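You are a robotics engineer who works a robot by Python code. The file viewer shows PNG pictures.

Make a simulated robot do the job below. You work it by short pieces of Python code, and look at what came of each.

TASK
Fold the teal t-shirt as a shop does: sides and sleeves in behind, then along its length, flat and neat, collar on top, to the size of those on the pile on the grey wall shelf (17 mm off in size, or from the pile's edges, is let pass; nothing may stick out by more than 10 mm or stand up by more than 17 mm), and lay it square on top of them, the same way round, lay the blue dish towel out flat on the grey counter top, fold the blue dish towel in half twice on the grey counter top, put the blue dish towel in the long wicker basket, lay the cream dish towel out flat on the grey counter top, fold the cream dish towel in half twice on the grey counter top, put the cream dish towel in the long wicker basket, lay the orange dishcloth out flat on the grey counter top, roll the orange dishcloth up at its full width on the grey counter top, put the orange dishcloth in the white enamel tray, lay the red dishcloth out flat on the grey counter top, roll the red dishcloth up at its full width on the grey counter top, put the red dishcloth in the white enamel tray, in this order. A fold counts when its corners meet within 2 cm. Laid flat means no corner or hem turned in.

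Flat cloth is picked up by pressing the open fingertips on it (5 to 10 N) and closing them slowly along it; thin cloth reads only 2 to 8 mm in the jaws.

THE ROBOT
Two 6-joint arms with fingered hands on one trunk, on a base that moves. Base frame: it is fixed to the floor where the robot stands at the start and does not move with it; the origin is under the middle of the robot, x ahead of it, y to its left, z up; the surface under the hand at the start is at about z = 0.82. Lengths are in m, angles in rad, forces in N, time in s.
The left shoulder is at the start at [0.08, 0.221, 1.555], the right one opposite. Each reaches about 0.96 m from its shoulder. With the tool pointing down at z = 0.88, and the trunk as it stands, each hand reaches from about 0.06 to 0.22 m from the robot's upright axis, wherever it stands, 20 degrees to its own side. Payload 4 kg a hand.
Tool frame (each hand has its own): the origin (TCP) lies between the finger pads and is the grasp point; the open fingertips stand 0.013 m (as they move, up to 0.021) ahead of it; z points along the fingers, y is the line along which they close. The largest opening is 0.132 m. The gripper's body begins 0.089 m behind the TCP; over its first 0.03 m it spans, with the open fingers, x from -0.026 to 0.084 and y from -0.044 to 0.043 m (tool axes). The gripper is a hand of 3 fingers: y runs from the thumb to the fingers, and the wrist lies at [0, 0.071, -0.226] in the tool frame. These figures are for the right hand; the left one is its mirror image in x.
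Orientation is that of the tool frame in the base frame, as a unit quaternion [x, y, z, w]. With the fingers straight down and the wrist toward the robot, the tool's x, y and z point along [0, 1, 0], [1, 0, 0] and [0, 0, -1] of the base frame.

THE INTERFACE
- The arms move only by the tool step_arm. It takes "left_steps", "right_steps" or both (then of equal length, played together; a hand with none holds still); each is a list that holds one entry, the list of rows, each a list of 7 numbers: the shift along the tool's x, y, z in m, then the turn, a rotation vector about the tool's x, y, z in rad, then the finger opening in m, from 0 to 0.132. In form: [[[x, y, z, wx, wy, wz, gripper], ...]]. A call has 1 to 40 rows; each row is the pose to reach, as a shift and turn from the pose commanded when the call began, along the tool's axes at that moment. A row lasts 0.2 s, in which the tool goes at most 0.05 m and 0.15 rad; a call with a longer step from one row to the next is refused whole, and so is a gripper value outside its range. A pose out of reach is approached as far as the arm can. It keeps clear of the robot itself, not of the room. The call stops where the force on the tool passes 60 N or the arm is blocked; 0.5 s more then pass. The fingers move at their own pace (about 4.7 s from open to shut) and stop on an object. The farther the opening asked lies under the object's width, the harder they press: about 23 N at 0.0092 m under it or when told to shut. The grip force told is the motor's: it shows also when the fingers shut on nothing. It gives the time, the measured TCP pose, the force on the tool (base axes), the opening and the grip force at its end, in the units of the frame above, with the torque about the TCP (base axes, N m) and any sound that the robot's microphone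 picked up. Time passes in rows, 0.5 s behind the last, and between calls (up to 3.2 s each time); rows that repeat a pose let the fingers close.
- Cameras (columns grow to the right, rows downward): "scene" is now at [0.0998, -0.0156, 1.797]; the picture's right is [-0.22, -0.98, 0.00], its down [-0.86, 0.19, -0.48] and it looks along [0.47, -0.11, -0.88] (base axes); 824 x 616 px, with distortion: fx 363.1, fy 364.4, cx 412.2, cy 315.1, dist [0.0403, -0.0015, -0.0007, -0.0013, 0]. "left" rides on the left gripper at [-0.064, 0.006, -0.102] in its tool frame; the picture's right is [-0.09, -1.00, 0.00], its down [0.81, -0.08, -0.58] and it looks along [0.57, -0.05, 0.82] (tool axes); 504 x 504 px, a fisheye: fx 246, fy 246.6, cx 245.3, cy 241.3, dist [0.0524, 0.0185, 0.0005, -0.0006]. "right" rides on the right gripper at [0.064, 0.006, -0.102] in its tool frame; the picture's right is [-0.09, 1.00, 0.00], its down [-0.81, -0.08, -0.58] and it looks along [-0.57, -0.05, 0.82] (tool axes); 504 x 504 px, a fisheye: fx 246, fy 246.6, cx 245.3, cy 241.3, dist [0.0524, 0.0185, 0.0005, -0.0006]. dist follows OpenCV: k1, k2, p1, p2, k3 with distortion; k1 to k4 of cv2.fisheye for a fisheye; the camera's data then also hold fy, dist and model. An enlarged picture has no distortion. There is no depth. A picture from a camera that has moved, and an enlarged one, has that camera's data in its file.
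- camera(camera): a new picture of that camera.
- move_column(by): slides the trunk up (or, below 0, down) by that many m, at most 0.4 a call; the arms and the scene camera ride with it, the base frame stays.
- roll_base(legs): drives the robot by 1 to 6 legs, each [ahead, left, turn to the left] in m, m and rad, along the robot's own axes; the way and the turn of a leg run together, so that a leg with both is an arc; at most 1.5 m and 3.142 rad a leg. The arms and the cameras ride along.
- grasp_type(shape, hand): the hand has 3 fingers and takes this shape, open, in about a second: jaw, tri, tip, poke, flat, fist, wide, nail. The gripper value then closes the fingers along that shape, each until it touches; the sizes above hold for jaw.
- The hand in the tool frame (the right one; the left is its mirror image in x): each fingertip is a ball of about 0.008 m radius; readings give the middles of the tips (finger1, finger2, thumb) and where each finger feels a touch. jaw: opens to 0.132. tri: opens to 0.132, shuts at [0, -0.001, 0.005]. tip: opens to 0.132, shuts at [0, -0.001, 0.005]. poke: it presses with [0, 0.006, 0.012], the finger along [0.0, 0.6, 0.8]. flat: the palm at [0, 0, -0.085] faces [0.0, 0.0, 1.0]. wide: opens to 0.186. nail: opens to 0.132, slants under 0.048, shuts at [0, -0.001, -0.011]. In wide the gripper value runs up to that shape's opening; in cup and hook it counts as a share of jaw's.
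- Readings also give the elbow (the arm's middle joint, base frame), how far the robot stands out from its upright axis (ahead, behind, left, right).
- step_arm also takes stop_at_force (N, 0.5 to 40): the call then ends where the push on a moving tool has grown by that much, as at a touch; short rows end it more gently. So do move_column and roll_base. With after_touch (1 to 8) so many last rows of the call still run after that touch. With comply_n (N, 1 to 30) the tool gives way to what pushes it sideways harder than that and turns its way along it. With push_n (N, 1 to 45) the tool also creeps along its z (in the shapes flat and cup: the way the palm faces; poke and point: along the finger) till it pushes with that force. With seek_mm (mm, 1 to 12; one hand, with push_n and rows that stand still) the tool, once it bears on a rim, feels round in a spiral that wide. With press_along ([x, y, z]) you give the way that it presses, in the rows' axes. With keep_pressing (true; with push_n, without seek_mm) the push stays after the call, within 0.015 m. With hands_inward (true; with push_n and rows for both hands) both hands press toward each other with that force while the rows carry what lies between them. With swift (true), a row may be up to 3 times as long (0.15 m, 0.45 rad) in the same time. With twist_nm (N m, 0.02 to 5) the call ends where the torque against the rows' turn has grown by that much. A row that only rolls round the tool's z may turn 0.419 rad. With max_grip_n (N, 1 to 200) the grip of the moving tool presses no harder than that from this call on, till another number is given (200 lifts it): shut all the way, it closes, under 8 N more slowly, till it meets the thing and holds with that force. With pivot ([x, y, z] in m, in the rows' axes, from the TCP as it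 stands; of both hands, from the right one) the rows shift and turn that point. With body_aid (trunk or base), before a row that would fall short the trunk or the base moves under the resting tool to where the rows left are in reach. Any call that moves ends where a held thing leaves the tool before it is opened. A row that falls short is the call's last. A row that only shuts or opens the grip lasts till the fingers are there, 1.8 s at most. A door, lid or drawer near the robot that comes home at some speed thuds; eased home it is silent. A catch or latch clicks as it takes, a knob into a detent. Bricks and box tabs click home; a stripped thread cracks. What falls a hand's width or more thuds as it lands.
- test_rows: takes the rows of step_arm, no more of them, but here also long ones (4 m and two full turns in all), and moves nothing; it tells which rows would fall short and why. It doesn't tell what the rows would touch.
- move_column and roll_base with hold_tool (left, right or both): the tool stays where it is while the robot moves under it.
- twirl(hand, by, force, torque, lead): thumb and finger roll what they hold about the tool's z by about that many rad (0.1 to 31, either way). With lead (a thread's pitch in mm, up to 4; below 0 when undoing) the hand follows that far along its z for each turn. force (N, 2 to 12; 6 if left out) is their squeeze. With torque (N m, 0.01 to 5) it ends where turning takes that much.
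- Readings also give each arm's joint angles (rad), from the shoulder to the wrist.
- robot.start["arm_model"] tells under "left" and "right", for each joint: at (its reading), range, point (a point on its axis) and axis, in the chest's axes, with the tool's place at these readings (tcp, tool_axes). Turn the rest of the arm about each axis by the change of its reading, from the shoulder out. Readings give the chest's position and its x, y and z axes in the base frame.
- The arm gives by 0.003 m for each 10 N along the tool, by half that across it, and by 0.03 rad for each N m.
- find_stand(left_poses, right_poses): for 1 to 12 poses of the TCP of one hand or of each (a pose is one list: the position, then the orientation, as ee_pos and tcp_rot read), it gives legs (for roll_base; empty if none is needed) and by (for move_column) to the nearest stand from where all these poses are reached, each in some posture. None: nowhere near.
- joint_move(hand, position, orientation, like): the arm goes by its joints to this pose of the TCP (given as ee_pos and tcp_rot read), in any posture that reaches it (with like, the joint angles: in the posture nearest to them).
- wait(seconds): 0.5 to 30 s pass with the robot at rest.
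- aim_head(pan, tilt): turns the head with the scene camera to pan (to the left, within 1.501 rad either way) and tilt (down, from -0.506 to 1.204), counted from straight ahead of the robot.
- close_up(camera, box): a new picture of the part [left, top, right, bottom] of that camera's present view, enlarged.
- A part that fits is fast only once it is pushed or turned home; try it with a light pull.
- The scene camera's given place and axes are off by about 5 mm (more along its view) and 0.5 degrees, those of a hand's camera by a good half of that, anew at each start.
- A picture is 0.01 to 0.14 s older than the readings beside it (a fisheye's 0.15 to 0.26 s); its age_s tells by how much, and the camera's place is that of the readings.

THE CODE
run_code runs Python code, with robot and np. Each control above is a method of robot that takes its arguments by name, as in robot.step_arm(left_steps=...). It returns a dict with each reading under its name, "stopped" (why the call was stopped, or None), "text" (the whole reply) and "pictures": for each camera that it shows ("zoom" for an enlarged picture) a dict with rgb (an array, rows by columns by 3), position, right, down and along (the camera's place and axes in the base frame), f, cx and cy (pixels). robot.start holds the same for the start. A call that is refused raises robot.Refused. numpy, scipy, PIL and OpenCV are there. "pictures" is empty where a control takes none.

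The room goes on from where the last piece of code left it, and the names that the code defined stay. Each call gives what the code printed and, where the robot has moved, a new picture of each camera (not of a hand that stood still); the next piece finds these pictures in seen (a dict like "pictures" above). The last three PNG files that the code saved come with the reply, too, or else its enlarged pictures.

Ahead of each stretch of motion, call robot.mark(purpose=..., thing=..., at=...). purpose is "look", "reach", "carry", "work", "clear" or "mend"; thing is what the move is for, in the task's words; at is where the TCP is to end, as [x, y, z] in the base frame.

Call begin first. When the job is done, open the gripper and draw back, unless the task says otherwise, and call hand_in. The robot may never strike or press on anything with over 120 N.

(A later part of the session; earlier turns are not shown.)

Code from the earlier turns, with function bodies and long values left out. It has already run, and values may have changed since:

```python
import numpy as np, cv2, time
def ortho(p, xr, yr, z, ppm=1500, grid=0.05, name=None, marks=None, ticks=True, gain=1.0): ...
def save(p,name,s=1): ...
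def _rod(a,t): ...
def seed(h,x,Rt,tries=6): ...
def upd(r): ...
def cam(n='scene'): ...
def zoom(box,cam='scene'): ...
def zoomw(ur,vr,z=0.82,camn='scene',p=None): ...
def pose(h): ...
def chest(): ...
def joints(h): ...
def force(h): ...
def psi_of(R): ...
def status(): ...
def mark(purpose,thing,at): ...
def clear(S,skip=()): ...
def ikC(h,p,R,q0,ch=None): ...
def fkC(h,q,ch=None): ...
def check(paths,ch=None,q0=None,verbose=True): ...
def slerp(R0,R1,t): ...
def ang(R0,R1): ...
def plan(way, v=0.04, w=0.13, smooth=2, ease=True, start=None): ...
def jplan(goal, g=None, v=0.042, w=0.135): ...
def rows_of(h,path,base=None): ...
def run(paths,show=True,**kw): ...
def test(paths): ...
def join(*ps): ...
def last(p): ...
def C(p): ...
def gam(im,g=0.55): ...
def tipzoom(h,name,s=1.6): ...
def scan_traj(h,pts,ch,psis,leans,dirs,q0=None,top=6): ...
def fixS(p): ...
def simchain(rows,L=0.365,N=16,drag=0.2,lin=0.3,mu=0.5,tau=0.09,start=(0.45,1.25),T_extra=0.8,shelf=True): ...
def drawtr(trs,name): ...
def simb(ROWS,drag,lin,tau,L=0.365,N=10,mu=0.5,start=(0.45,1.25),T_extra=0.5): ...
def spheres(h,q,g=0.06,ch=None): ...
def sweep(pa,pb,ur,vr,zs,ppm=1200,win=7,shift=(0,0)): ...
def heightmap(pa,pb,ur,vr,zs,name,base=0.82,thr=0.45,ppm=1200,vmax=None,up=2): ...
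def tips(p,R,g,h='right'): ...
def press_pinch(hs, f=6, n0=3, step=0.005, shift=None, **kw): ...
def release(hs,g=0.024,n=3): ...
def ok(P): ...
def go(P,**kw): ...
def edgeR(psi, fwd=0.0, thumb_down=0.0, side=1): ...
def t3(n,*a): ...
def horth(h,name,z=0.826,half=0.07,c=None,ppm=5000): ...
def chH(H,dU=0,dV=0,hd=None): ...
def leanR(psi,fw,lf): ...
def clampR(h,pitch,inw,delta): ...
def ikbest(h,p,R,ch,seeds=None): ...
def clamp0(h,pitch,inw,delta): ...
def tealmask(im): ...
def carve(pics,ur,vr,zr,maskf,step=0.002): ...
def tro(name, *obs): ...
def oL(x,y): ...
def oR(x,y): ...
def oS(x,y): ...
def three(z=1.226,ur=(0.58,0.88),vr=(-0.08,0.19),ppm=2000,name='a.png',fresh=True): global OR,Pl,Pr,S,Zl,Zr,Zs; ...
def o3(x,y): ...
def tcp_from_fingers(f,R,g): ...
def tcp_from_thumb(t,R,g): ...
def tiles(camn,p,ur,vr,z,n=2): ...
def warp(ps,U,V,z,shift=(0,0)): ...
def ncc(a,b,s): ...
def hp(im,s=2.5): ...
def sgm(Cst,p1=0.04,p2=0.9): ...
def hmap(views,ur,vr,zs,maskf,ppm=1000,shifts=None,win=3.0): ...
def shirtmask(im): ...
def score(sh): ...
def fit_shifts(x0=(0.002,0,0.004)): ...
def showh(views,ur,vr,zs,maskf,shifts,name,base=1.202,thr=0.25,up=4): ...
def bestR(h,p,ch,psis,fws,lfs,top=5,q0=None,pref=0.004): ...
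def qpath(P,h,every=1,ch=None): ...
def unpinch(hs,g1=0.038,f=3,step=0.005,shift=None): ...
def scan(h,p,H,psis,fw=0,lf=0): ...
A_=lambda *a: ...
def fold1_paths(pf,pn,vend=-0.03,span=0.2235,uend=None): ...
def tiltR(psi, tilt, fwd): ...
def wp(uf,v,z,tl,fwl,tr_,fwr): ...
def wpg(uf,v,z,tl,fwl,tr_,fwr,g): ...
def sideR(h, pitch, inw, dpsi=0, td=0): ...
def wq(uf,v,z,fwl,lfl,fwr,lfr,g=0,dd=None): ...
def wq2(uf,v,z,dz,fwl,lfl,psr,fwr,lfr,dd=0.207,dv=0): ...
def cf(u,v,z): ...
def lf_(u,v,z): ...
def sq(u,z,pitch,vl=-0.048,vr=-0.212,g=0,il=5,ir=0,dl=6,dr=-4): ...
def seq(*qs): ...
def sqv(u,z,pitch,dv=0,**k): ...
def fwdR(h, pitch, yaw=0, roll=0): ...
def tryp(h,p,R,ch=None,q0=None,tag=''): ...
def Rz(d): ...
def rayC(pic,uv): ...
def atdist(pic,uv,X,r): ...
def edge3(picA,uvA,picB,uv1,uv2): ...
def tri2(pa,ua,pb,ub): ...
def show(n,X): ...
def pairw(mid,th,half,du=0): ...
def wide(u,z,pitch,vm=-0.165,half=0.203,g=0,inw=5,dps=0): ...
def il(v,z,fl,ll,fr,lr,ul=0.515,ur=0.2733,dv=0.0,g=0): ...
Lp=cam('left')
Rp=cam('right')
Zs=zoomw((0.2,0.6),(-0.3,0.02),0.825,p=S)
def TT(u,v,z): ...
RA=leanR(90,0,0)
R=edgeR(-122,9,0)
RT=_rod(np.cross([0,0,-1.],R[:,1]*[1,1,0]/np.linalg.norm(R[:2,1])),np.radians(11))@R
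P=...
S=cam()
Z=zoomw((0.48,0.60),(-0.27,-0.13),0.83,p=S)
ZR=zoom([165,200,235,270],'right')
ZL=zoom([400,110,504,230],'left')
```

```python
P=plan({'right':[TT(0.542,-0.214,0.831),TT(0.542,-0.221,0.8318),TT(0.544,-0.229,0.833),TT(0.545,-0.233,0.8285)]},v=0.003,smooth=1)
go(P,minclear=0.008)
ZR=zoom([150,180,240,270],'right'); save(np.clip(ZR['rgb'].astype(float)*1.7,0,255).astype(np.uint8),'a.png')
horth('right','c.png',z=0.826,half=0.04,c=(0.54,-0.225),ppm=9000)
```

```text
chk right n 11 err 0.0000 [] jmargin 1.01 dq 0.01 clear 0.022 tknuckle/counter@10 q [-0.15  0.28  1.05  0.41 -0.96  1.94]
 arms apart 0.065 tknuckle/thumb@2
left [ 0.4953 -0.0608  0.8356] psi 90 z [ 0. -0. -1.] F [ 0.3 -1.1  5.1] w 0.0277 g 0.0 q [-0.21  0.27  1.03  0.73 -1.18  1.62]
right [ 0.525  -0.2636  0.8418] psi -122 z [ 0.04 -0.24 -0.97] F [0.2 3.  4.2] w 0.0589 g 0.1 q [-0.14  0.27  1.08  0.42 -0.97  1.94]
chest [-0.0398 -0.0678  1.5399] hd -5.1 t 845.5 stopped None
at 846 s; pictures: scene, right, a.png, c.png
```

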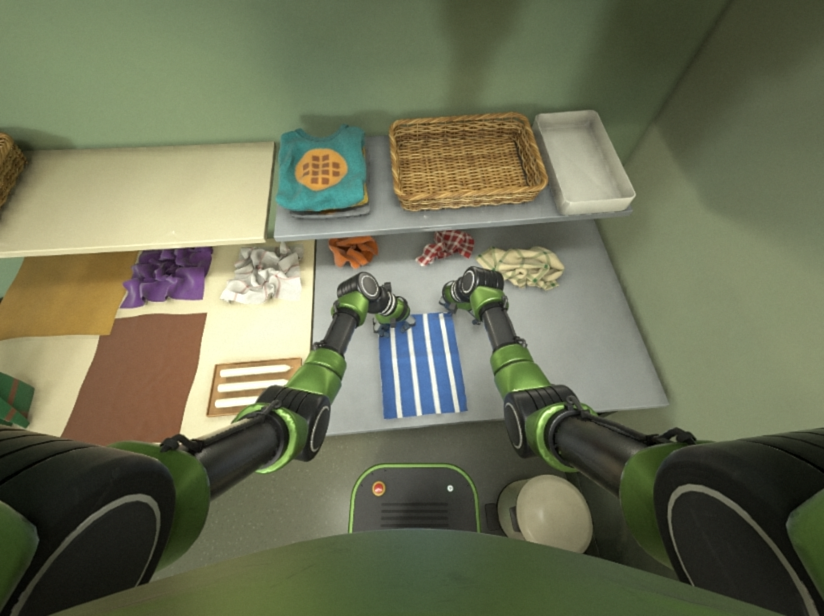

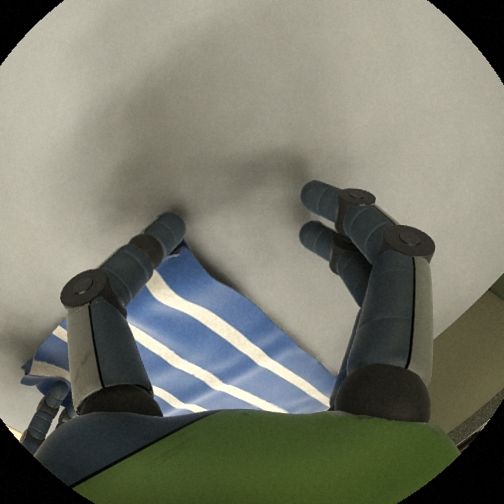

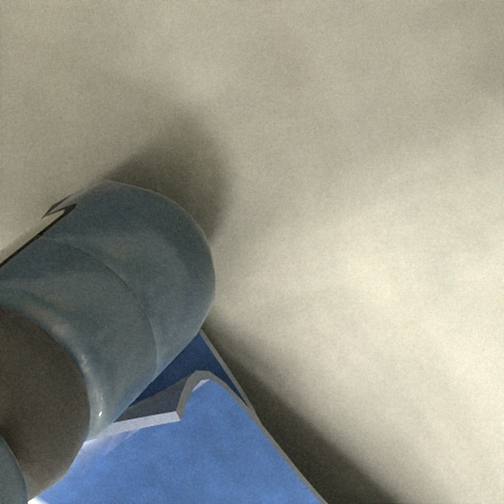

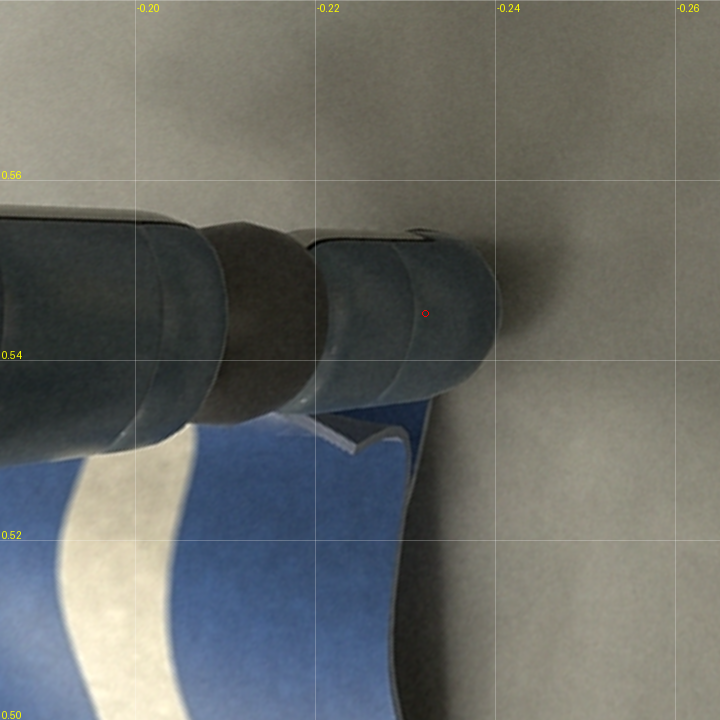

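```python
RC=leanR(-25,22,-10); g2=0.04
def TC(u,v,z): return (tcp_from_thumb((u,v,z),RC,g2),RC,g2)
tryp('right',TC(0.548,-0.226,0.831)[0],RC,None,np.array([0,0.3,0,0.8,0.3,-1.3,0.6]))
P=plan({'right':[TT(0.553,-0.243,0.836),TT(0.556,-0.25,0.858),((0.515,-0.25,0.885),leanR(-75,14,-10),0.05),TC(0.508,-0.214,0.868)]},v=[0.005,0.012,0.02,0.02])
go(P,minclear=0.008)
S=cam(); Z=zoomw((0.48,0.60),(-0.27,-0.13),0.83,p=S); save(np.clip(Z['rgb'].astype(float)*1.2,0,255).astype(np.uint8),'b.png')
ZR=zoom([150,120,350,320],'right'); save(np.clip(ZR['rgb'].astype(float)*1.4,0,255).astype(np.uint8),'a.png')
horth('right','c.png',z=0.826,half=0.045,c=(0.53,-0.215),ppm=8000)
```

```text
right [ 0.57  -0.237  0.847] err [1.7628] m 0.0 [-0.19  0.28  0.    0.03  0.75 -1.14  0.06]
right hand would fall short: row 19, 20, 21, 22, 23, 24, 25, 26, 27, 28, 29, 30, 31, 32, 33, 34, 35, 36, 37, 38, 39, 40 (row 19: the arm is stretched; short by 0.005 m and 0.0 rad; the last pose is in reach with the trunk moved by -0.2 m; with body_aid the robot looks for a place from which the rows are in reach)
right fingertips at the last pose, as now bent (base frame): [[0.554, -0.081, 0.651], [0.531, -0.076, 0.653], [0.559, -0.004, 0.651]]
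 chk right n 383 err 1.9762 [18, 19, 20, 21, 22, 23, 24, 25, 26, 27, 28, 29, 30, 31, 32, 33, 34, 35, 36, 37, 38, 39, 40, 41, 42, 43, 44, 45, 46, 47, 48, 49, 50, 51, 52, 53, 54, 55, 56, 57, 58, 59, 60, 61, 62, 63, 64, 65, 66, 67, 68, 69, 70, 71, 72, 73, 74, 75, 76, 77, 78, 79, 80, 81, 82, 83, 84, 85, 86, 87, 88, 89, 90, 91, 92, 93, 94, 95, 96, 97, 98, 99, 100, 101, 102, 103, 104, 105, 106, 107, 108, 109, 110, 111, 112, 113, 114, 115, 116, 117, 118, 119, 120, 121, 122, 123, 124, 125, 126, 127, 128, 129, 130, 131, 132, 133, 134, 135, 136, 137, 138, 139, 140, 141, 142, 143, 144, 145, 146, 147, 148, 149, 150, 151, 152, 153, 154, 155, 156, 157, 158, 159, 160, 161, 162, 163, 164, 165, 166, 167, 168, 169, 170, 171, 172, 173, 174, 175, 176, 177, 178, 179, 180, 181, 182, 183, 184, 185, 186, 187, 188, 189, 190, 191, 192, 193, 194, 195, 196, 197, 198, 199, 200, 201, 202, 203, 204, 205, 206, 207, 208, 209, 210, 211, 212, 213, 214, 215, 216, 217, 218, 219, 220, 221, 222, 223, 224, 225, 226, 227, 228, 229, 230, 231, 232, 233, 234, 235, 236, 237, 238, 239, 240, 241, 242, 243, 244, 245, 246, 247, 248, 249, 250, 251, 252, 253, 254, 255, 256, 257, 258, 259, 260, 261, 262, 263, 264, 265, 266, 267, 268, 269, 270, 271, 272, 273, 274, 275, 276, 277, 278, 279, 280, 281, 282, 283, 284, 285, 286, 287, 288, 289, 290, 291, 292, 293, 294, 295, 296, 297, 298, 299, 300, 301, 302, 303, 304, 305, 306, 307, 308, 309, 310, 311, 312, 313, 314, 315, 316, 317, 318, 319, 320, 321, 322, 323, 324, 325, 326, 327, 328, 329, 330, 331, 332, 333, 334, 335, 336, 337, 338, 339, 340, 341, 342, 343, 344, 345, 346, 347, 348, 349, 350, 351, 352, 353, 354, 355, 356, 357, 358, 359, 360, 361, 362, 363, 364, 365, 366, 367, 368, 369, 370, 371, 372, 373, 374, 375, 376, 377, 378, 379, 380, 381, 382] jmargin 0.00 dq 2.04 clear 0.737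 tknuckle/cabinet@290 q [-0.87  0.01  0.43  2.86 -1.81  0.67]
 arms apart 0.046 tknuckle/palm@24
Traceback (most recent call last):
  File "code326", line 5, in <module>
    go(P,minclear=0.008)
    ~~^^^^^^^^^^^^^^^^^^
  File "code61", line 15, in go
    if not ok(P): check(P); raise RuntimeError('test_rows says no')
                            ^^^^^^^^^^^^^^^^^^^^^^^^^^^^^^^^^^^^^^^
RuntimeError: test_rows says no
at 846 s; pictures: scene
```

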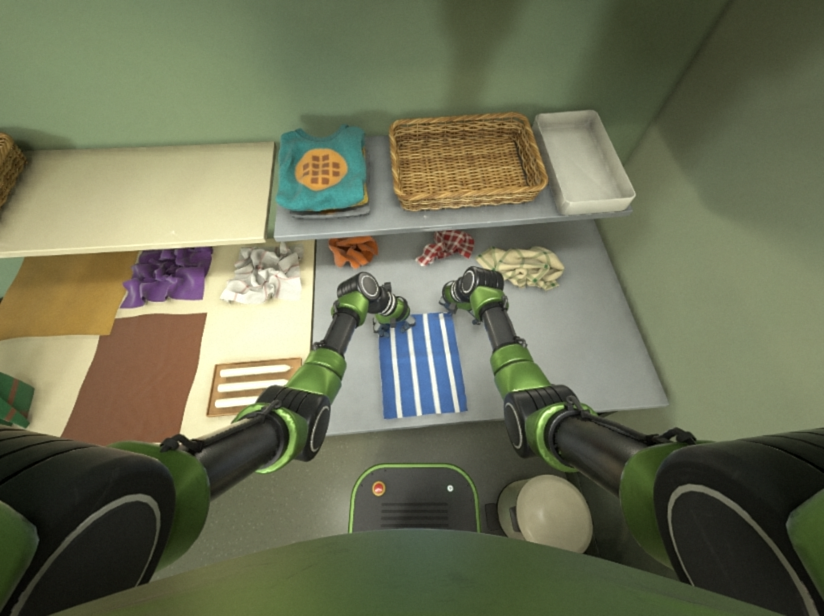

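```python
RCs=leanR(-25,22,-10)
import types
used=set()
for n,f in list(globals().items()):
    if isinstance(f,types.FunctionType):
        def names(c):
            s=set(c.co_names)
            for k in c.co_consts:
                if isinstance(k,types.CodeType): s|=names(k)
            return s
        for m in names(f.__code__):
            if m in globals() and not callable(globals()[m]) and not isinstance(globals()[m],types.ModuleType): used.add((m,n))
from collections import defaultdict
dd=defaultdict(list)
for m,n in used: dd[m].append(n)
for m in dd: print(m,dd[m][:8])
for sgn in (1,-1):
    RC=Rz(17*sgn); print(sgn,np.round(pose('right')[0],4))
```

```text
ACT ['check', 'ik', 'margin', 'qpath', 'status', 'bestR', 'scan_traj']
UY ['clampR', 'fwdR', 'clamp0', 'sideR']
T ['slerp', 'pose', 'rows_of', 'chest', 'show', 't3', 'ik', 'proj']
ARM ['margin', 'ik', 'fk']
Pl ['three', 'oL', 'o3']
RL ['lf_']
p ['show']
r_ ['plan', 'fit_shifts', 'rows_of', 'ik']
LOG ['upd']
g ['cf', 'TT', 'lf_']
S ['three', 'oS', 'o3']
RC ['chest', 'C', 'force', 'TC', '_C', 'pose', 'mark']
SC_POS ['C']
RT ['TT']
ST ['status', 'chest', 'C', 'joints', 'force', 'press_pinch', 'horth', 'pose']
Pr ['three', 'oR', 'o3']
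x ['minimize', 'fit_shifts']
GRIP ['check', 'run', 'press_pinch', 'jplan', 'plan']
robot ['mark', 'run', 'cam', 'test', 'zoom', 'ok']
OR ['o3', 'three']
Zs ['three']
UX ['sideR', 'tiltR', 'clampR', 'clamp0']
d ['wq', 'wp']
g2 ['TC']
SC_ROT ['C', 'fixS']
RR ['cf']
Rc0 ['chH']
c0 ['chH']
UZ ['Rz']
R ['show']
views ['score']
BOXES ['clear']
1 [ 0.525  -0.2636  0.8418]
-1 [0.5826 0.075  0.8418]
at 846 s; pictures: none, as the robot has not moved
```

```python
RC=Rz(17); status()
def TC(u,v,z): return (tcp_from_thumb((u,v,z),RCs,g2),RCs,g2)
tryp('right',TC(0.548,-0.226,0.831)[0],RCs,None,np.array([0,0.3,0,0.8,0.3,-1.3,0.6]))
P=plan({'right':[TT(0.553,-0.243,0.836),TT(0.556,-0.25,0.858),((0.515,-0.25,0.885),leanR(-75,14,-10),0.05),TC(0.508,-0.214,0.868)]},v=[0.005,0.012,0.02,0.02])
go(P,minclear=0.008)
S=cam(); Z=zoomw((0.48,0.60),(-0.27,-0.13),0.83,p=S); save(np.clip(Z['rgb'].astype(float)*1.2,0,255).astype(np.uint8),'b.png')
ZR=zoom([150,120,350,320],'right'); save(np.clip(ZR['rgb'].astype(float)*1.4,0,255).astype(np.uint8),'a.png')
horth('right','c.png',z=0.826,half=0.045,c=(0.53,-0.215),ppm=8000)
```

```text
left [ 0.4953 -0.0608  0.8356] psi 90 z [ 0. -0. -1.] F [ 0.3 -1.1  5.1] w 0.0277 g 0.0 q [-0.21  0.27  1.03  0.73 -1.18  1.62]
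right [ 0.525  -0.2636  0.8418] psi -122 z [ 0.04 -0.24 -0.97] F [0.2 3.  4.2] w 0.0589 g 0.1 q [-0.14  0.27  1.08  0.42 -0.97  1.94]
chest [-0.0398 -0.0678  1.5399] hd -5.1 t 845.5 stopped None
 right [ 0.57  -0.237  0.847] err [0.] m 0.57 [-0.22  0.55  0.    0.66  0.15 -1.44  0.53]
 chk right n 20 err 0.0001 [] jmargin 0.34 dq 0.12 clear 0.012 wrist/shelf@19 q [-0.25  0.34  1.11  0.16 -1.67  0.6 ]
 arms apart 0.031 palm/cam@19
left [ 0.4955 -0.0605  0.8356] psi 90 z [-0. -0. -1.] F [-0.6 -0.2  6.8] w 0.0275 g 0.1 q [-0.21  0.27  1.04  0.73 -1.18  1.62]
right [ 0.5304 -0.2253  0.8816] psi -25 z [ 0.37 -0.18 -0.91] F [ 0.   1.1 -1.3] w 0.0411 g 0.0 q [-0.26  0.33  1.12  0.16 -1.68  0.6 ]
chest [-0.039  -0.0678  1.5398] hd -5.1 t 850.1 stopped None
at 850 s; pictures: scene, right, b.png, a.png, c.png
```

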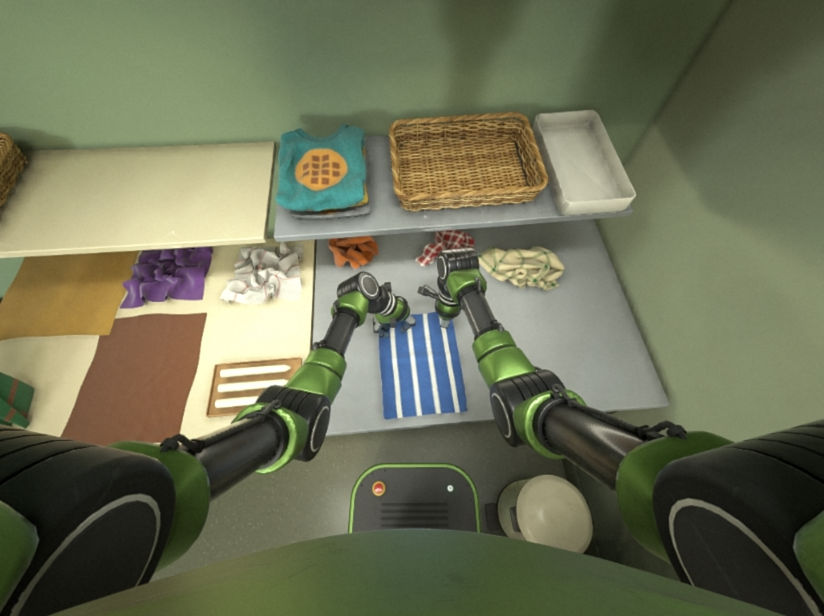

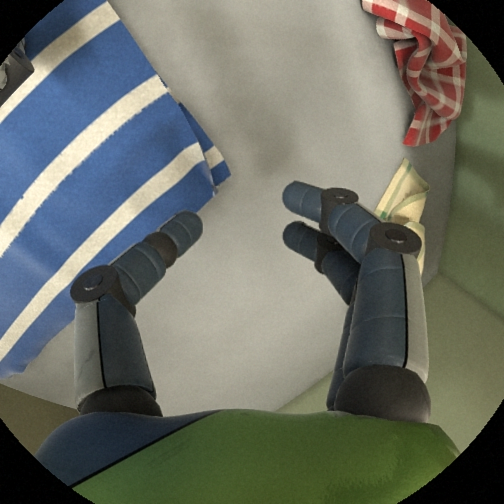

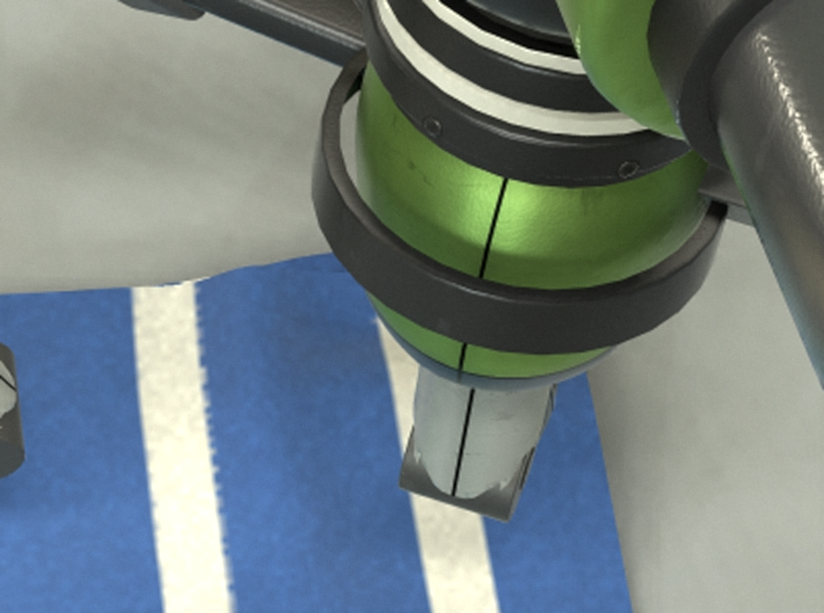

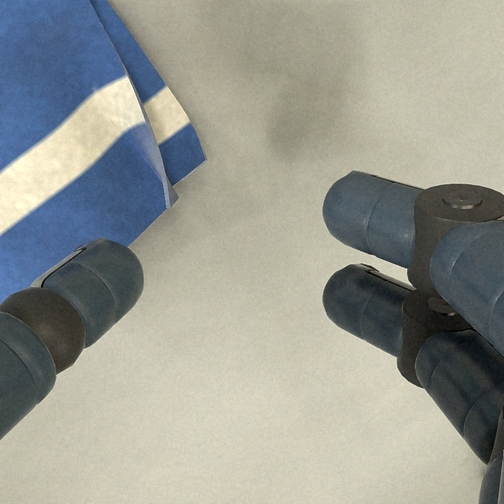

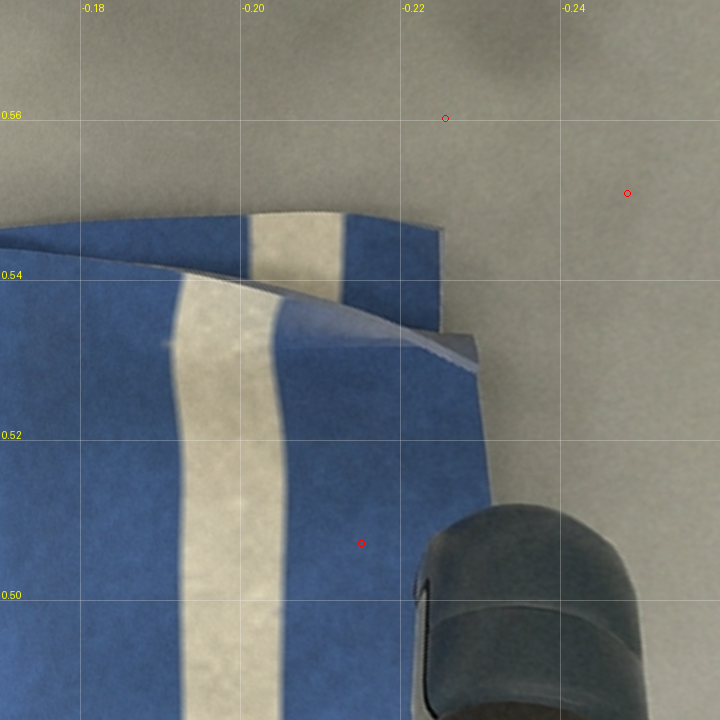

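```python
P=plan({'right':[TC(0.512,-0.22,0.845),TC(0.516,-0.222,0.836),TC(0.53,-0.224,0.837),TC(0.538,-0.2245,0.834),TC(0.5405,-0.2245,0.829)]},v=[0.012,0.005,0.004,0.003,0.003],smooth=1)
go(P,minclear=0.008)
horth('right','c.png',z=0.826,half=0.045,c=(0.53,-0.215),ppm=8000)
```

```text
chk right n 14 err 0.0001 [] jmargin 0.36 dq 0.05 clear 0.008 wrist/shelf@10 q [-0.22  0.51  0.72  0.15 -1.46  0.53]
 arms apart 0.030 palm/cam@0
left [ 0.4954 -0.0605  0.8356] psi 90 z [-0. -0. -1.] F [-0.  -0.7  5.6] w 0.0282 g 0.1 q [-0.21  0.27  1.03  0.73 -1.18  1.62]
right [ 0.5629 -0.2353  0.8459] psi -25 z [ 0.37 -0.17 -0.92] F [-1.7  1.5  4.2] w 0.0389 g 0.1 q [-0.22  0.5   0.74  0.16 -1.48  0.54]
chest [-0.0395 -0.0677  1.5398] hd -5.1 t 853.5 stopped None
at 854 s; pictures: scene, right, c.png
```

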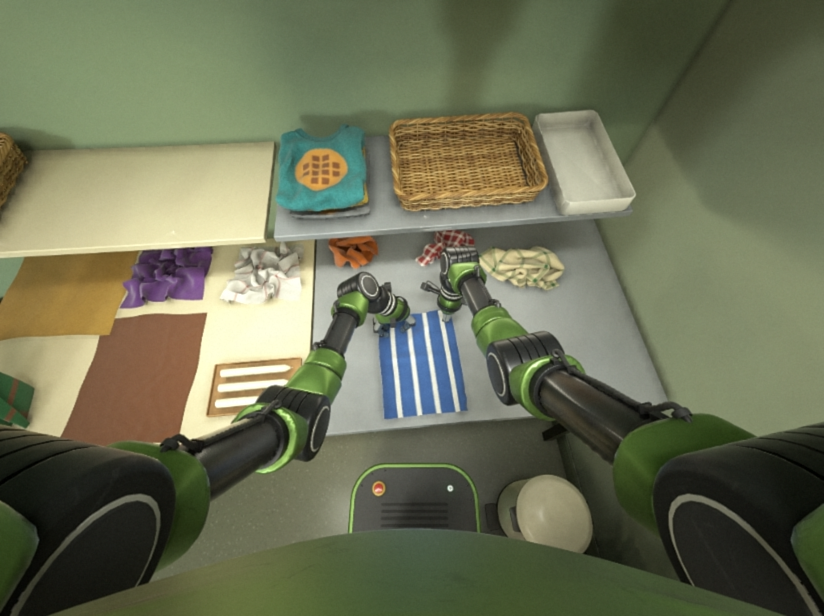

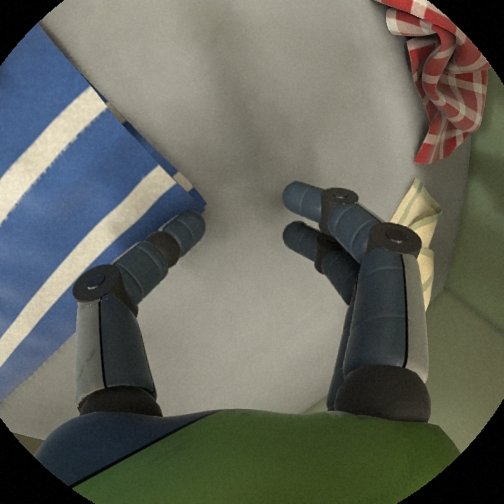

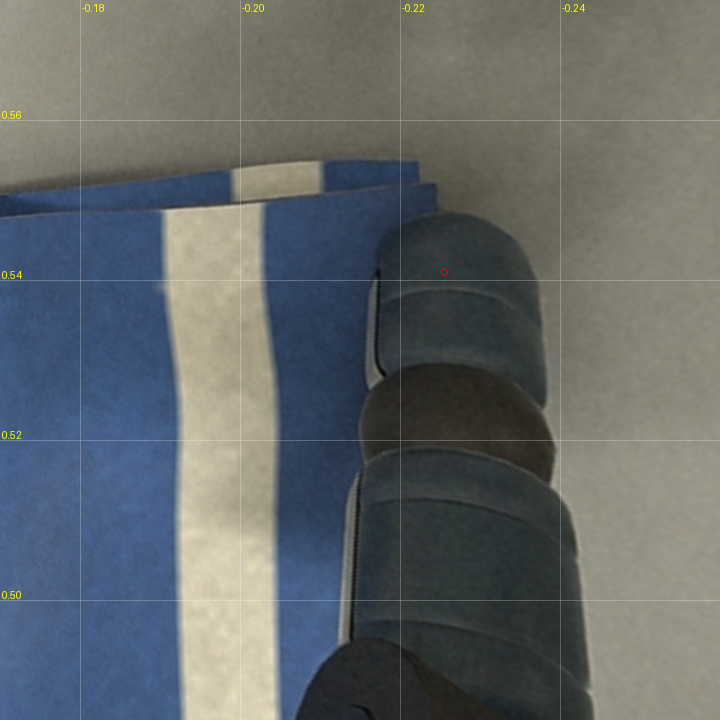

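```python
mark('reach','blue dish towel',(0.40,-0.12,0.85))
pr,Rr=pose('right'); pl,Rl=pose('left'); g=0.042
P=plan({'right':[(pr+[0.001,0,0.012],Rr,0.04),((0.51,-0.235,0.872),leanR(-20,20,-6),g),((0.42,-0.225,0.858),sideR('right',9,0,2),g)],
        'left':[(pl+[0,0,0.014],Rl,0.028),((0.47,-0.035,0.868),leanR(65,4,-3),0.035),((0.42,-0.025,0.858),sideR('left',9,5,20),g)]},v=[0.006,0.02,0.025])
go(P,minclear=0.006,show=False)
upd(robot.move_column(by=0.044)); status()
S=cam(); Zs=zoomw((0.2,0.6),(-0.3,0.04),0.825,p=S); ortho(Zs,(0.2,0.6),(-0.30,0.04),0.823,2200,name='a.png')
Lp=cam('left'); Rp=cam('right')
ortho(Lp,(0.22,0.59),(-0.25,0.02),0.824,2200,name='b.png'); ortho(Rp,(0.22,0.59),(-0.27,0.0),0.824,2200,name='c.png')
```

```text
chk right n 14 err 0.0001 [] jmargin 0.05 dq 0.10 clear 0.001 wrist/shelf@2 q [-0.24  0.19  1.23  0.11 -1.95  0.2 ]
 chk left n 14 err 0.0001 [] jmargin 0.18 dq 0.11 clear 0.033 fknuckle/counter@0 q [-0.22  0.11  1.32  0.45 -1.83  0.63]
 arms apart 0.042 cam/cam@13
Traceback (most recent call last):
  File "code330", line 5, in <module>
    go(P,minclear=0.006,show=False)
    ~~^^^^^^^^^^^^^^^^^^^^^^^^^^^^^
  File "code61", line 16, in go
    return _go(P,**kw)
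  File "code20", line 6, in go
    raise RuntimeError('not run: '+str(bad))
RuntimeError: not run: ['right']
at 854 s; pictures: scene
```

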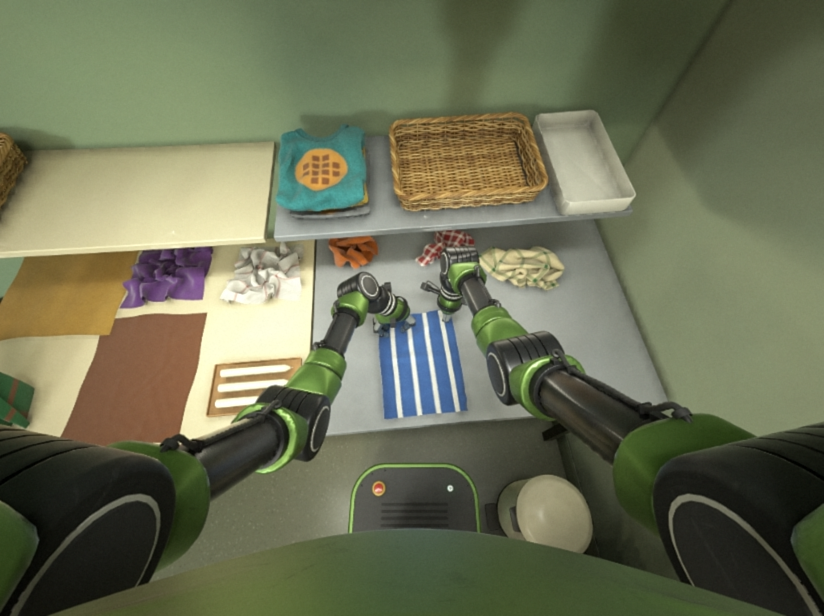

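```python
P=plan({'right':[(pr+[-0.001,0,0.012],leanR(-25,27,-10),0.04),((0.51,-0.235,0.872),leanR(-20,24,-6),g),((0.42,-0.225,0.858),sideR('right',11,0,2),g)],
        'left':[(pl+[0,0,0.014],Rl,0.028),((0.47,-0.035,0.868),leanR(65,4,-3),0.035),((0.42,-0.025,0.858),sideR('left',9,5,20),g)]},v=[0.006,0.02,0.025])
go(P,minclear=0.006,show=False)
upd(robot.move_column(by=0.044)); status()
S=cam(); Zs=zoomw((0.2,0.6),(-0.3,0.04),0.825,p=S); ortho(Zs,(0.2,0.6),(-0.30,0.04),0.823,2200,name='a.png')
Lp=cam('left'); Rp=cam('right')
ortho(Lp,(0.22,0.59),(-0.25,0.02),0.824,2200,name='b.png'); ortho(Rp,(0.22,0.59),(-0.27,0.0),0.824,2200,name='c.png')
```

```text
chk right n 14 err 0.0000 [] jmargin 0.08 dq 0.09 clear 0.010 wrist/shelf@0 q [-0.24  0.17  1.26  0.1  -1.93  0.2 ]
 chk left n 14 err 0.0001 [] jmargin 0.18 dq 0.11 clear 0.033 fknuckle/counter@0 q [-0.22  0.11  1.32  0.45 -1.83  0.63]
 arms apart 0.043 cam/cam@13
left [ 0.4197 -0.0251  0.8995] psi 20 z [ 0.15 -0.08 -0.98] F [ 0.1 -1.1 -0.2] w 0.0414 g 0.0 q [-0.22  0.11  1.33  0.45 -1.83  0.64]
right [ 0.4206 -0.226   0.8995] psi -2 z [ 0.2   0.   -0.98] F [0.4 0.6 0.2] w 0.0406 g 0.1 q [-0.24  0.16  1.28  0.1  -1.93  0.2 ]
chest [-0.0386 -0.068   1.5833] hd -5.1 t 858.2 stopped None
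at 858 s; pictures: scene, right, left, a.png, b.png, c.png
```

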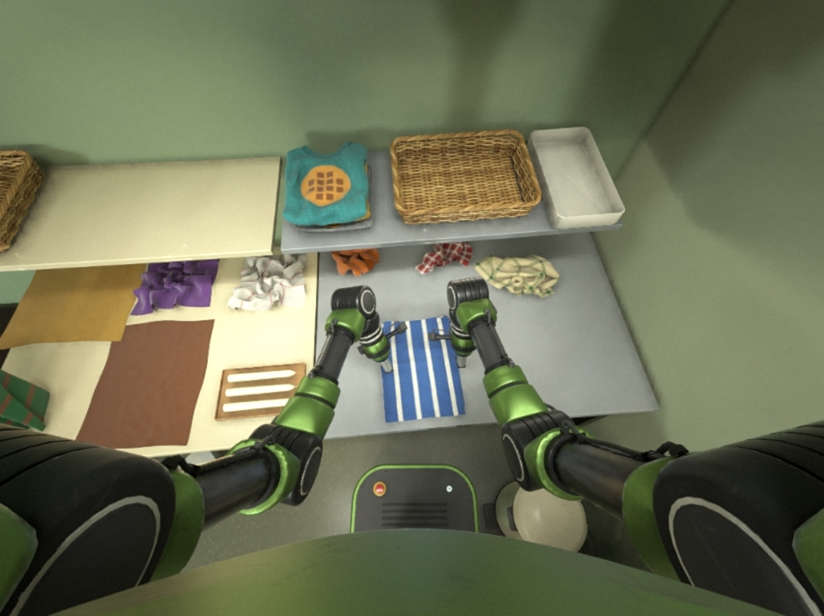

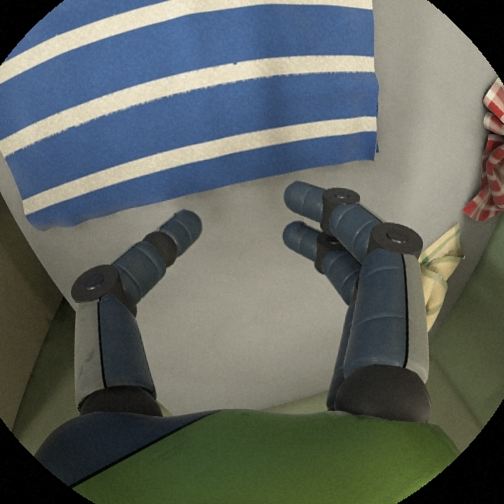

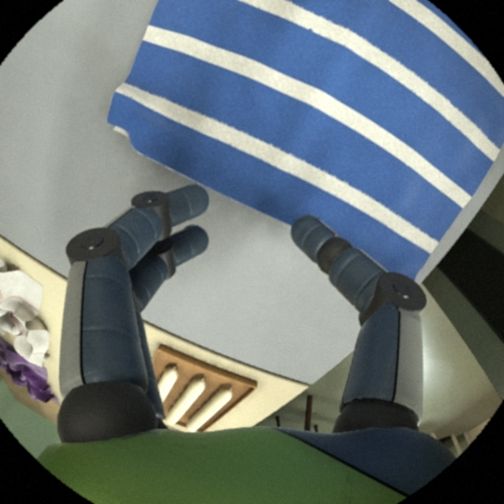

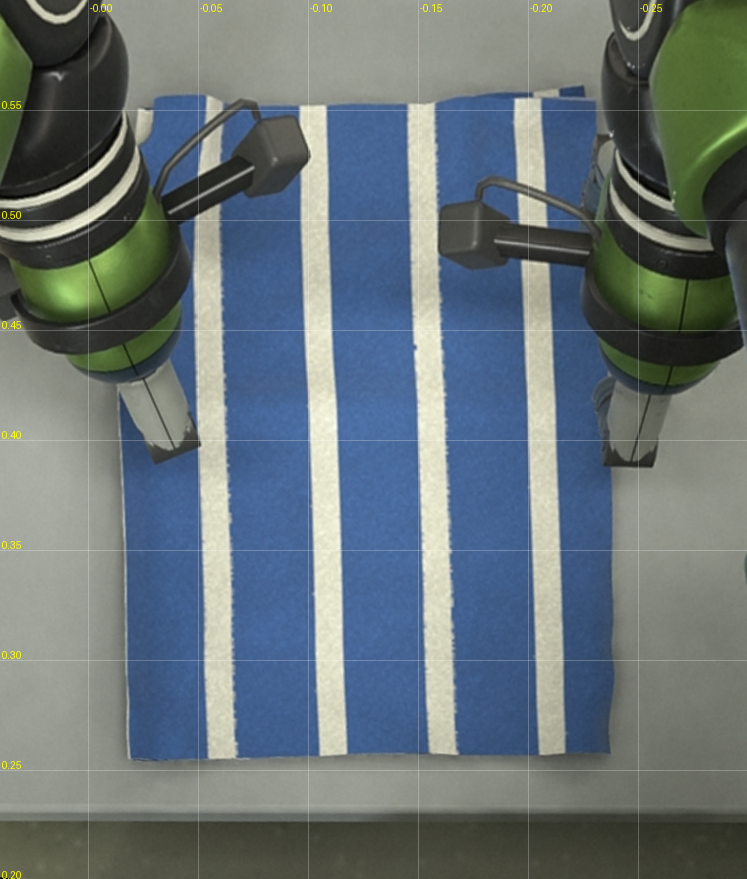

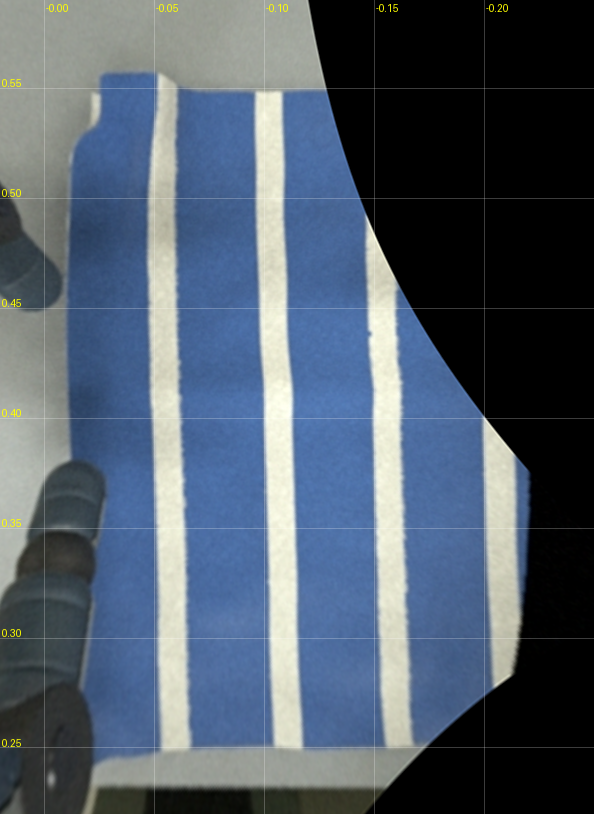

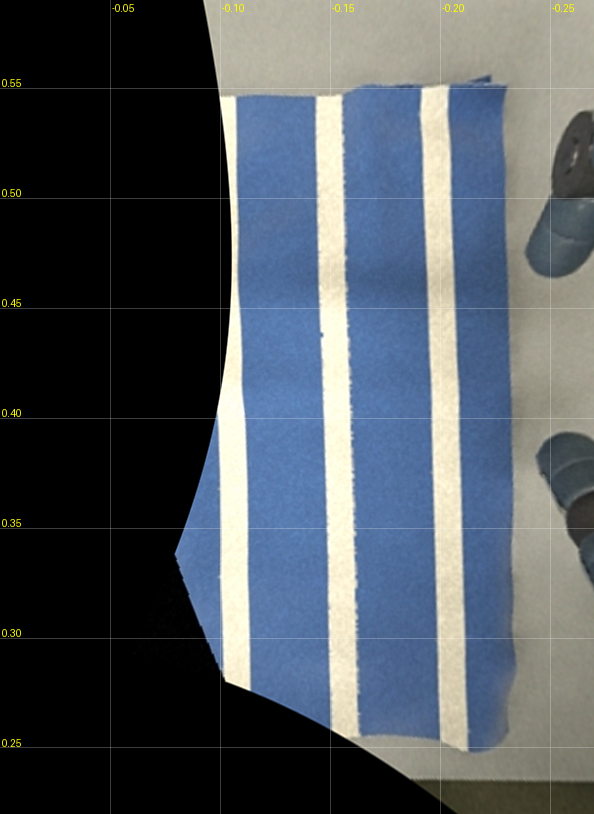

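```python
ZR=zoom([0,170,100,250],'right'); save(np.clip(ZR['rgb'].astype(float)*1.4,0,255).astype(np.uint8),'a.png')
Z=zoomw((0.24,0.31),(-0.26,-0.17),0.825,p=S); save(np.clip(Z['rgb'].astype(float)*1.25,0,255).astype(np.uint8),'b.png')
ZL=zoom([440,120,504,220],'left'); save(np.clip(ZL['rgb'].astype(float)*1.3,0,255).astype(np.uint8),'c.png')
```

```text
at 858 s; pictures: a.png, b.png, c.png
```

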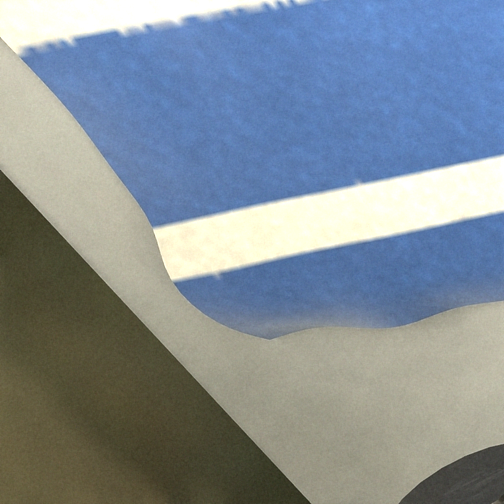

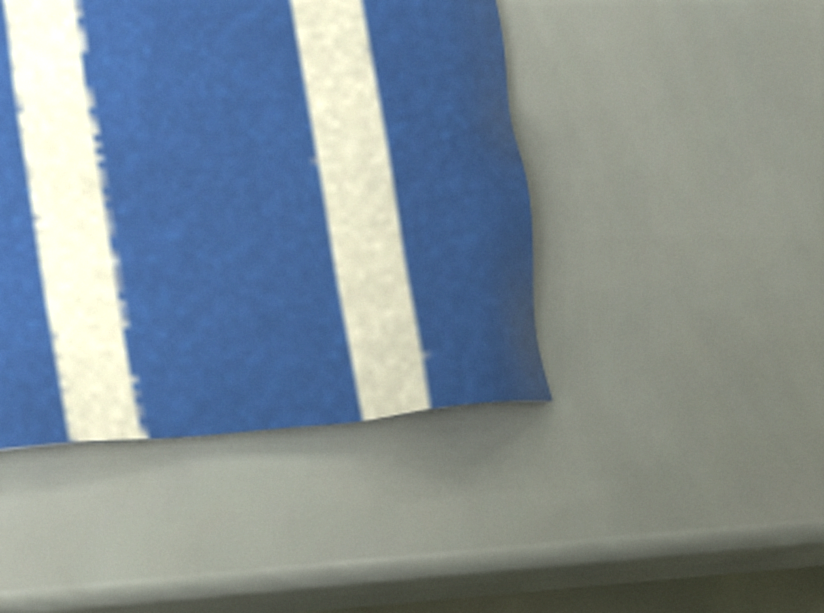

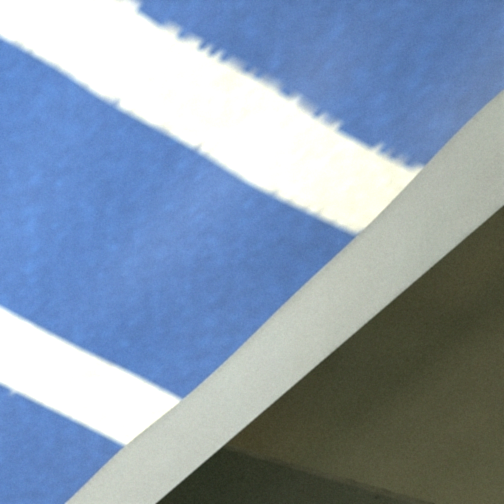

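```python
RLs=sideR('left',0,2,5,1.0); RRs=sideR('right',0,0,-3,1.0); g=0.04
P=plan({'left':[((0.402,-0.033,0.86),RLs,g),((0.400,-0.034,0.839),RLs,g)],'right':[((0.405,-0.21,0.86),RRs,g),((0.4035,-0.207,0.839),RRs,g)]},v=[0.018,0.008])
check(P); print(ok(P)); run(P,show=False)
mark('work','blue dish towel',(0.402,-0.12,0.834))
press_pinch(['left','right'],f=6.5,step=0.004)
S=cam(); Zs=zoomw((0.2,0.6),(-0.3,0.04),0.825,p=S); ortho(Zs,(0.2,0.6),(-0.30,0.04),0.823,2200,name='a.png')
Lp=cam('left'); Rp=cam('right')
ortho(Lp,(0.24,0.57),(-0.15,0.02),0.824,2500,name='b.png'); ortho(Rp,(0.24,0.57),(-0.27,-0.1),0.824,2500,name='c.png')
```

```text
chk left n 8 err 0.0000 [] jmargin 0.15 dq 0.11 clear 0.034 tknuckle/counter@7 q [-0.3   0.29  0.88  0.32 -1.78  0.43]
 chk right n 8 err 0.0000 [] jmargin 0.08 dq 0.12 clear 0.034 tknuckle/counter@7 q [-0.29  0.36  0.77  0.09 -1.8   0.13]
 arms apart 0.002 cam/cam@7
True
left [ 0.4018 -0.0343  0.8332] psi 5 z [ 0.02 -0.03 -1.  ] F [ 1.5 -2.3  6.9] w 0.0118 g 9.3 q [-0.3   0.29  0.86  0.32 -1.75  0.42]
right [ 0.404  -0.2064  0.834 ] psi 3 z [ 0.02 -0.   -1.  ] F [2.  0.4 6. ] w 0.0176 g 8.8 q [-0.29  0.37  0.75  0.09 -1.78  0.14]
chest [-0.0392 -0.0681  1.5833] hd -5.1 t 865.2 stopped None
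left tips [[-0.0112, 0.0093, 0.0029], [0.0111, 0.0089, 0.0032], [0.0002, -0.0093, 0.0017]]
right tips [[0.0121, 0.0128, 0.0031], [-0.0118, 0.0136, 0.0029], [-0.0006, -0.0133, 0.0018]]
at 865 s; pictures: scene, right, left, a.png, b.png, c.png
```

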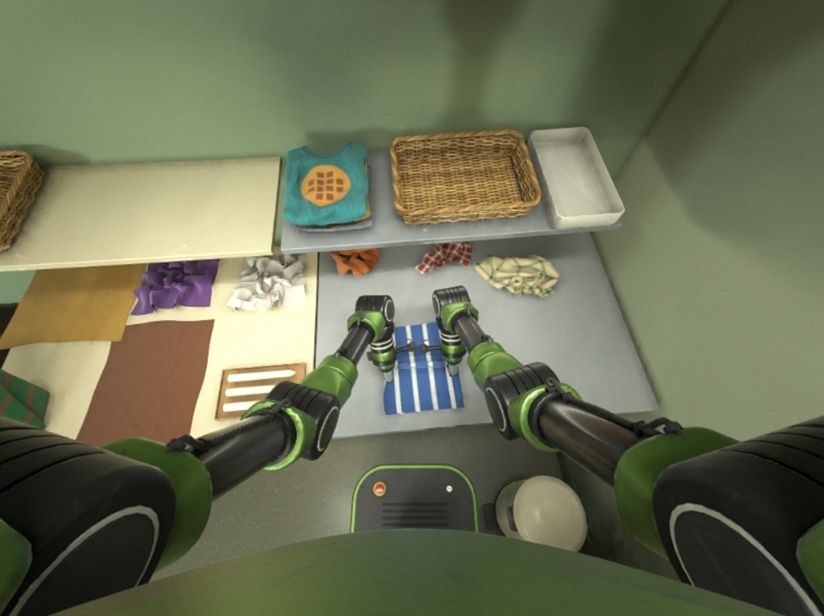

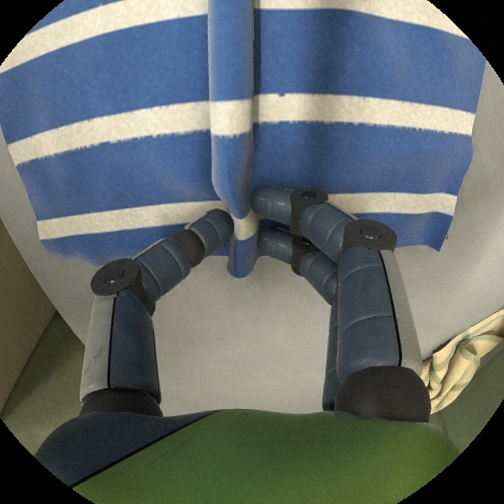

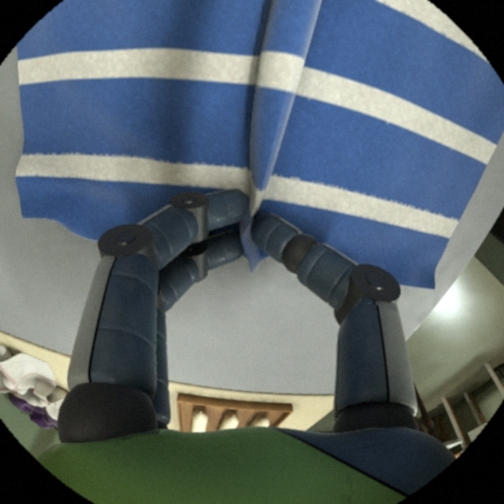

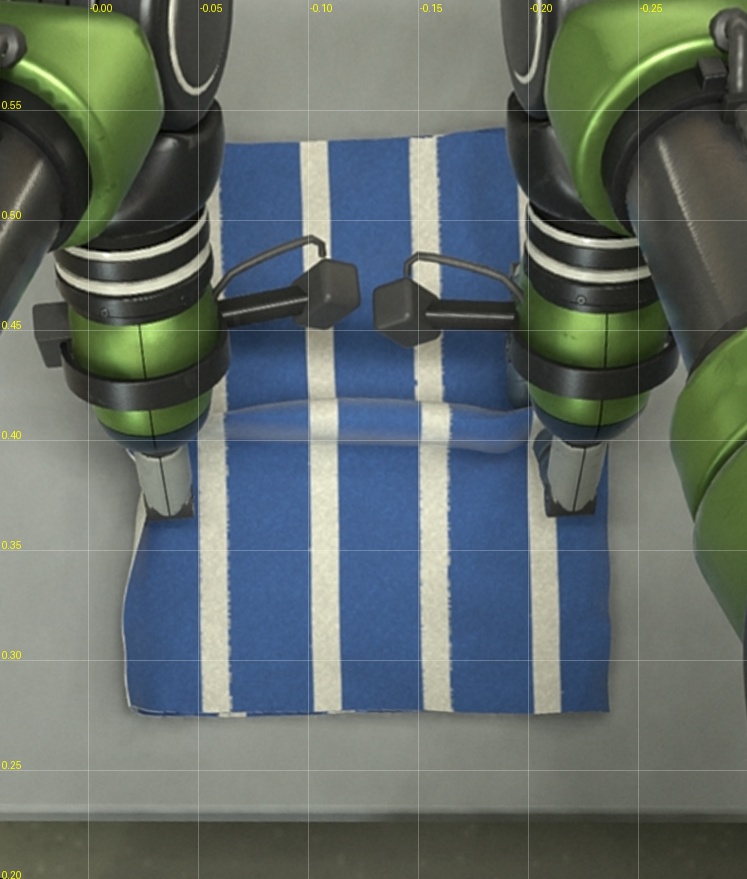

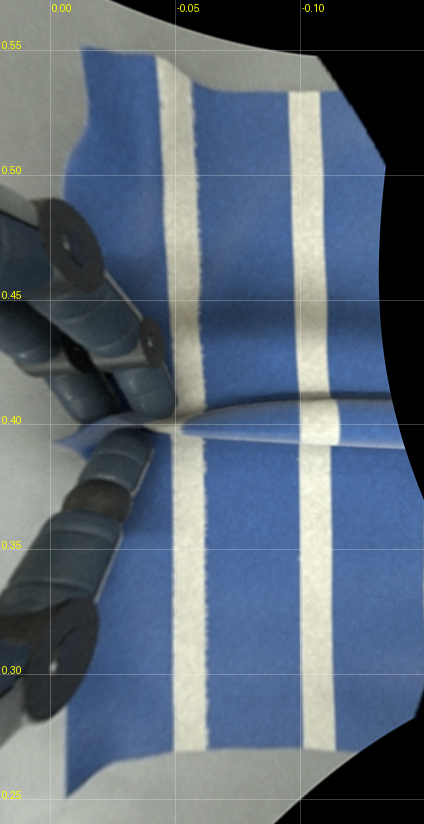

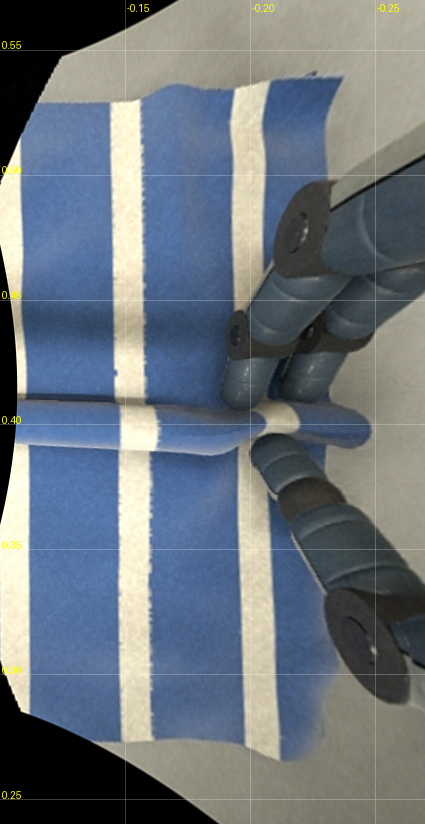

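```python
def sq2(u,z,pitch,dv=0,g=0,il_=3,ir=2):
    return {'left':((u-0.001,-0.0345+dv,z),sideR('left',pitch,il_,3,0.5),g),'right':((u+0.001,-0.2065+dv,z),sideR('right',pitch,ir,-1,0.5),g)}
P1=plan(seq(sq2(0.403,0.852,3,ir=1),sq2(0.407,0.88,10),sq2(0.425,0.93,23,il_=4,ir=3),sq2(0.475,0.992,40,il_=4,ir=4)),v=[0.008,0.014,0.02,0.02])
check(P1); print(ok(P1)); run(P1)
S=cam(); Zs=zoomw((0.35,0.56),(-0.28,0.03),0.9,p=S); save(Zs['rgb'],'a.png')
ZL=zoom([250,0,440,260],'left'); ZR=zoom([80,0,280,280],'right'); save(np.hstack([ZL['rgb'],ZR['rgb']]),'b.png')
```

```text
chk left n 14 err 0.0000 [] jmargin 0.18 dq 0.11 clear 0.030 tknuckle/counter@0 q [-0.37 -0.05  1.74  0.08 -1.64  0.46]
 chk right n 14 err 0.0000 [] jmargin 0.14 dq 0.12 clear 0.031 tknuckle/counter@0 q [-0.29 -0.02  1.71  0.04 -1.67  0.14]
 arms apart 0.000 cam/cam@0
True
left [ 0.4732 -0.0342  0.9895] psi 4 z [ 0.65 -0.07 -0.76] F [ 0.3 -1.5 -0.3] w 0.0062 g 8.9 q [-0.37 -0.06  1.74  0.08 -1.64  0.47]
right [ 0.4757 -0.207   0.99  ] psi 1 z [ 0.65  0.07 -0.76] F [ 1.   2.2 -0.6] w 0.0051 g 9.3 q [-0.28 -0.03  1.71  0.05 -1.67  0.14]
chest [-0.0395 -0.068   1.5833] hd -5.1 t 869.1 stopped None
at 870 s; pictures: scene, right, left, a.png, b.png
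```

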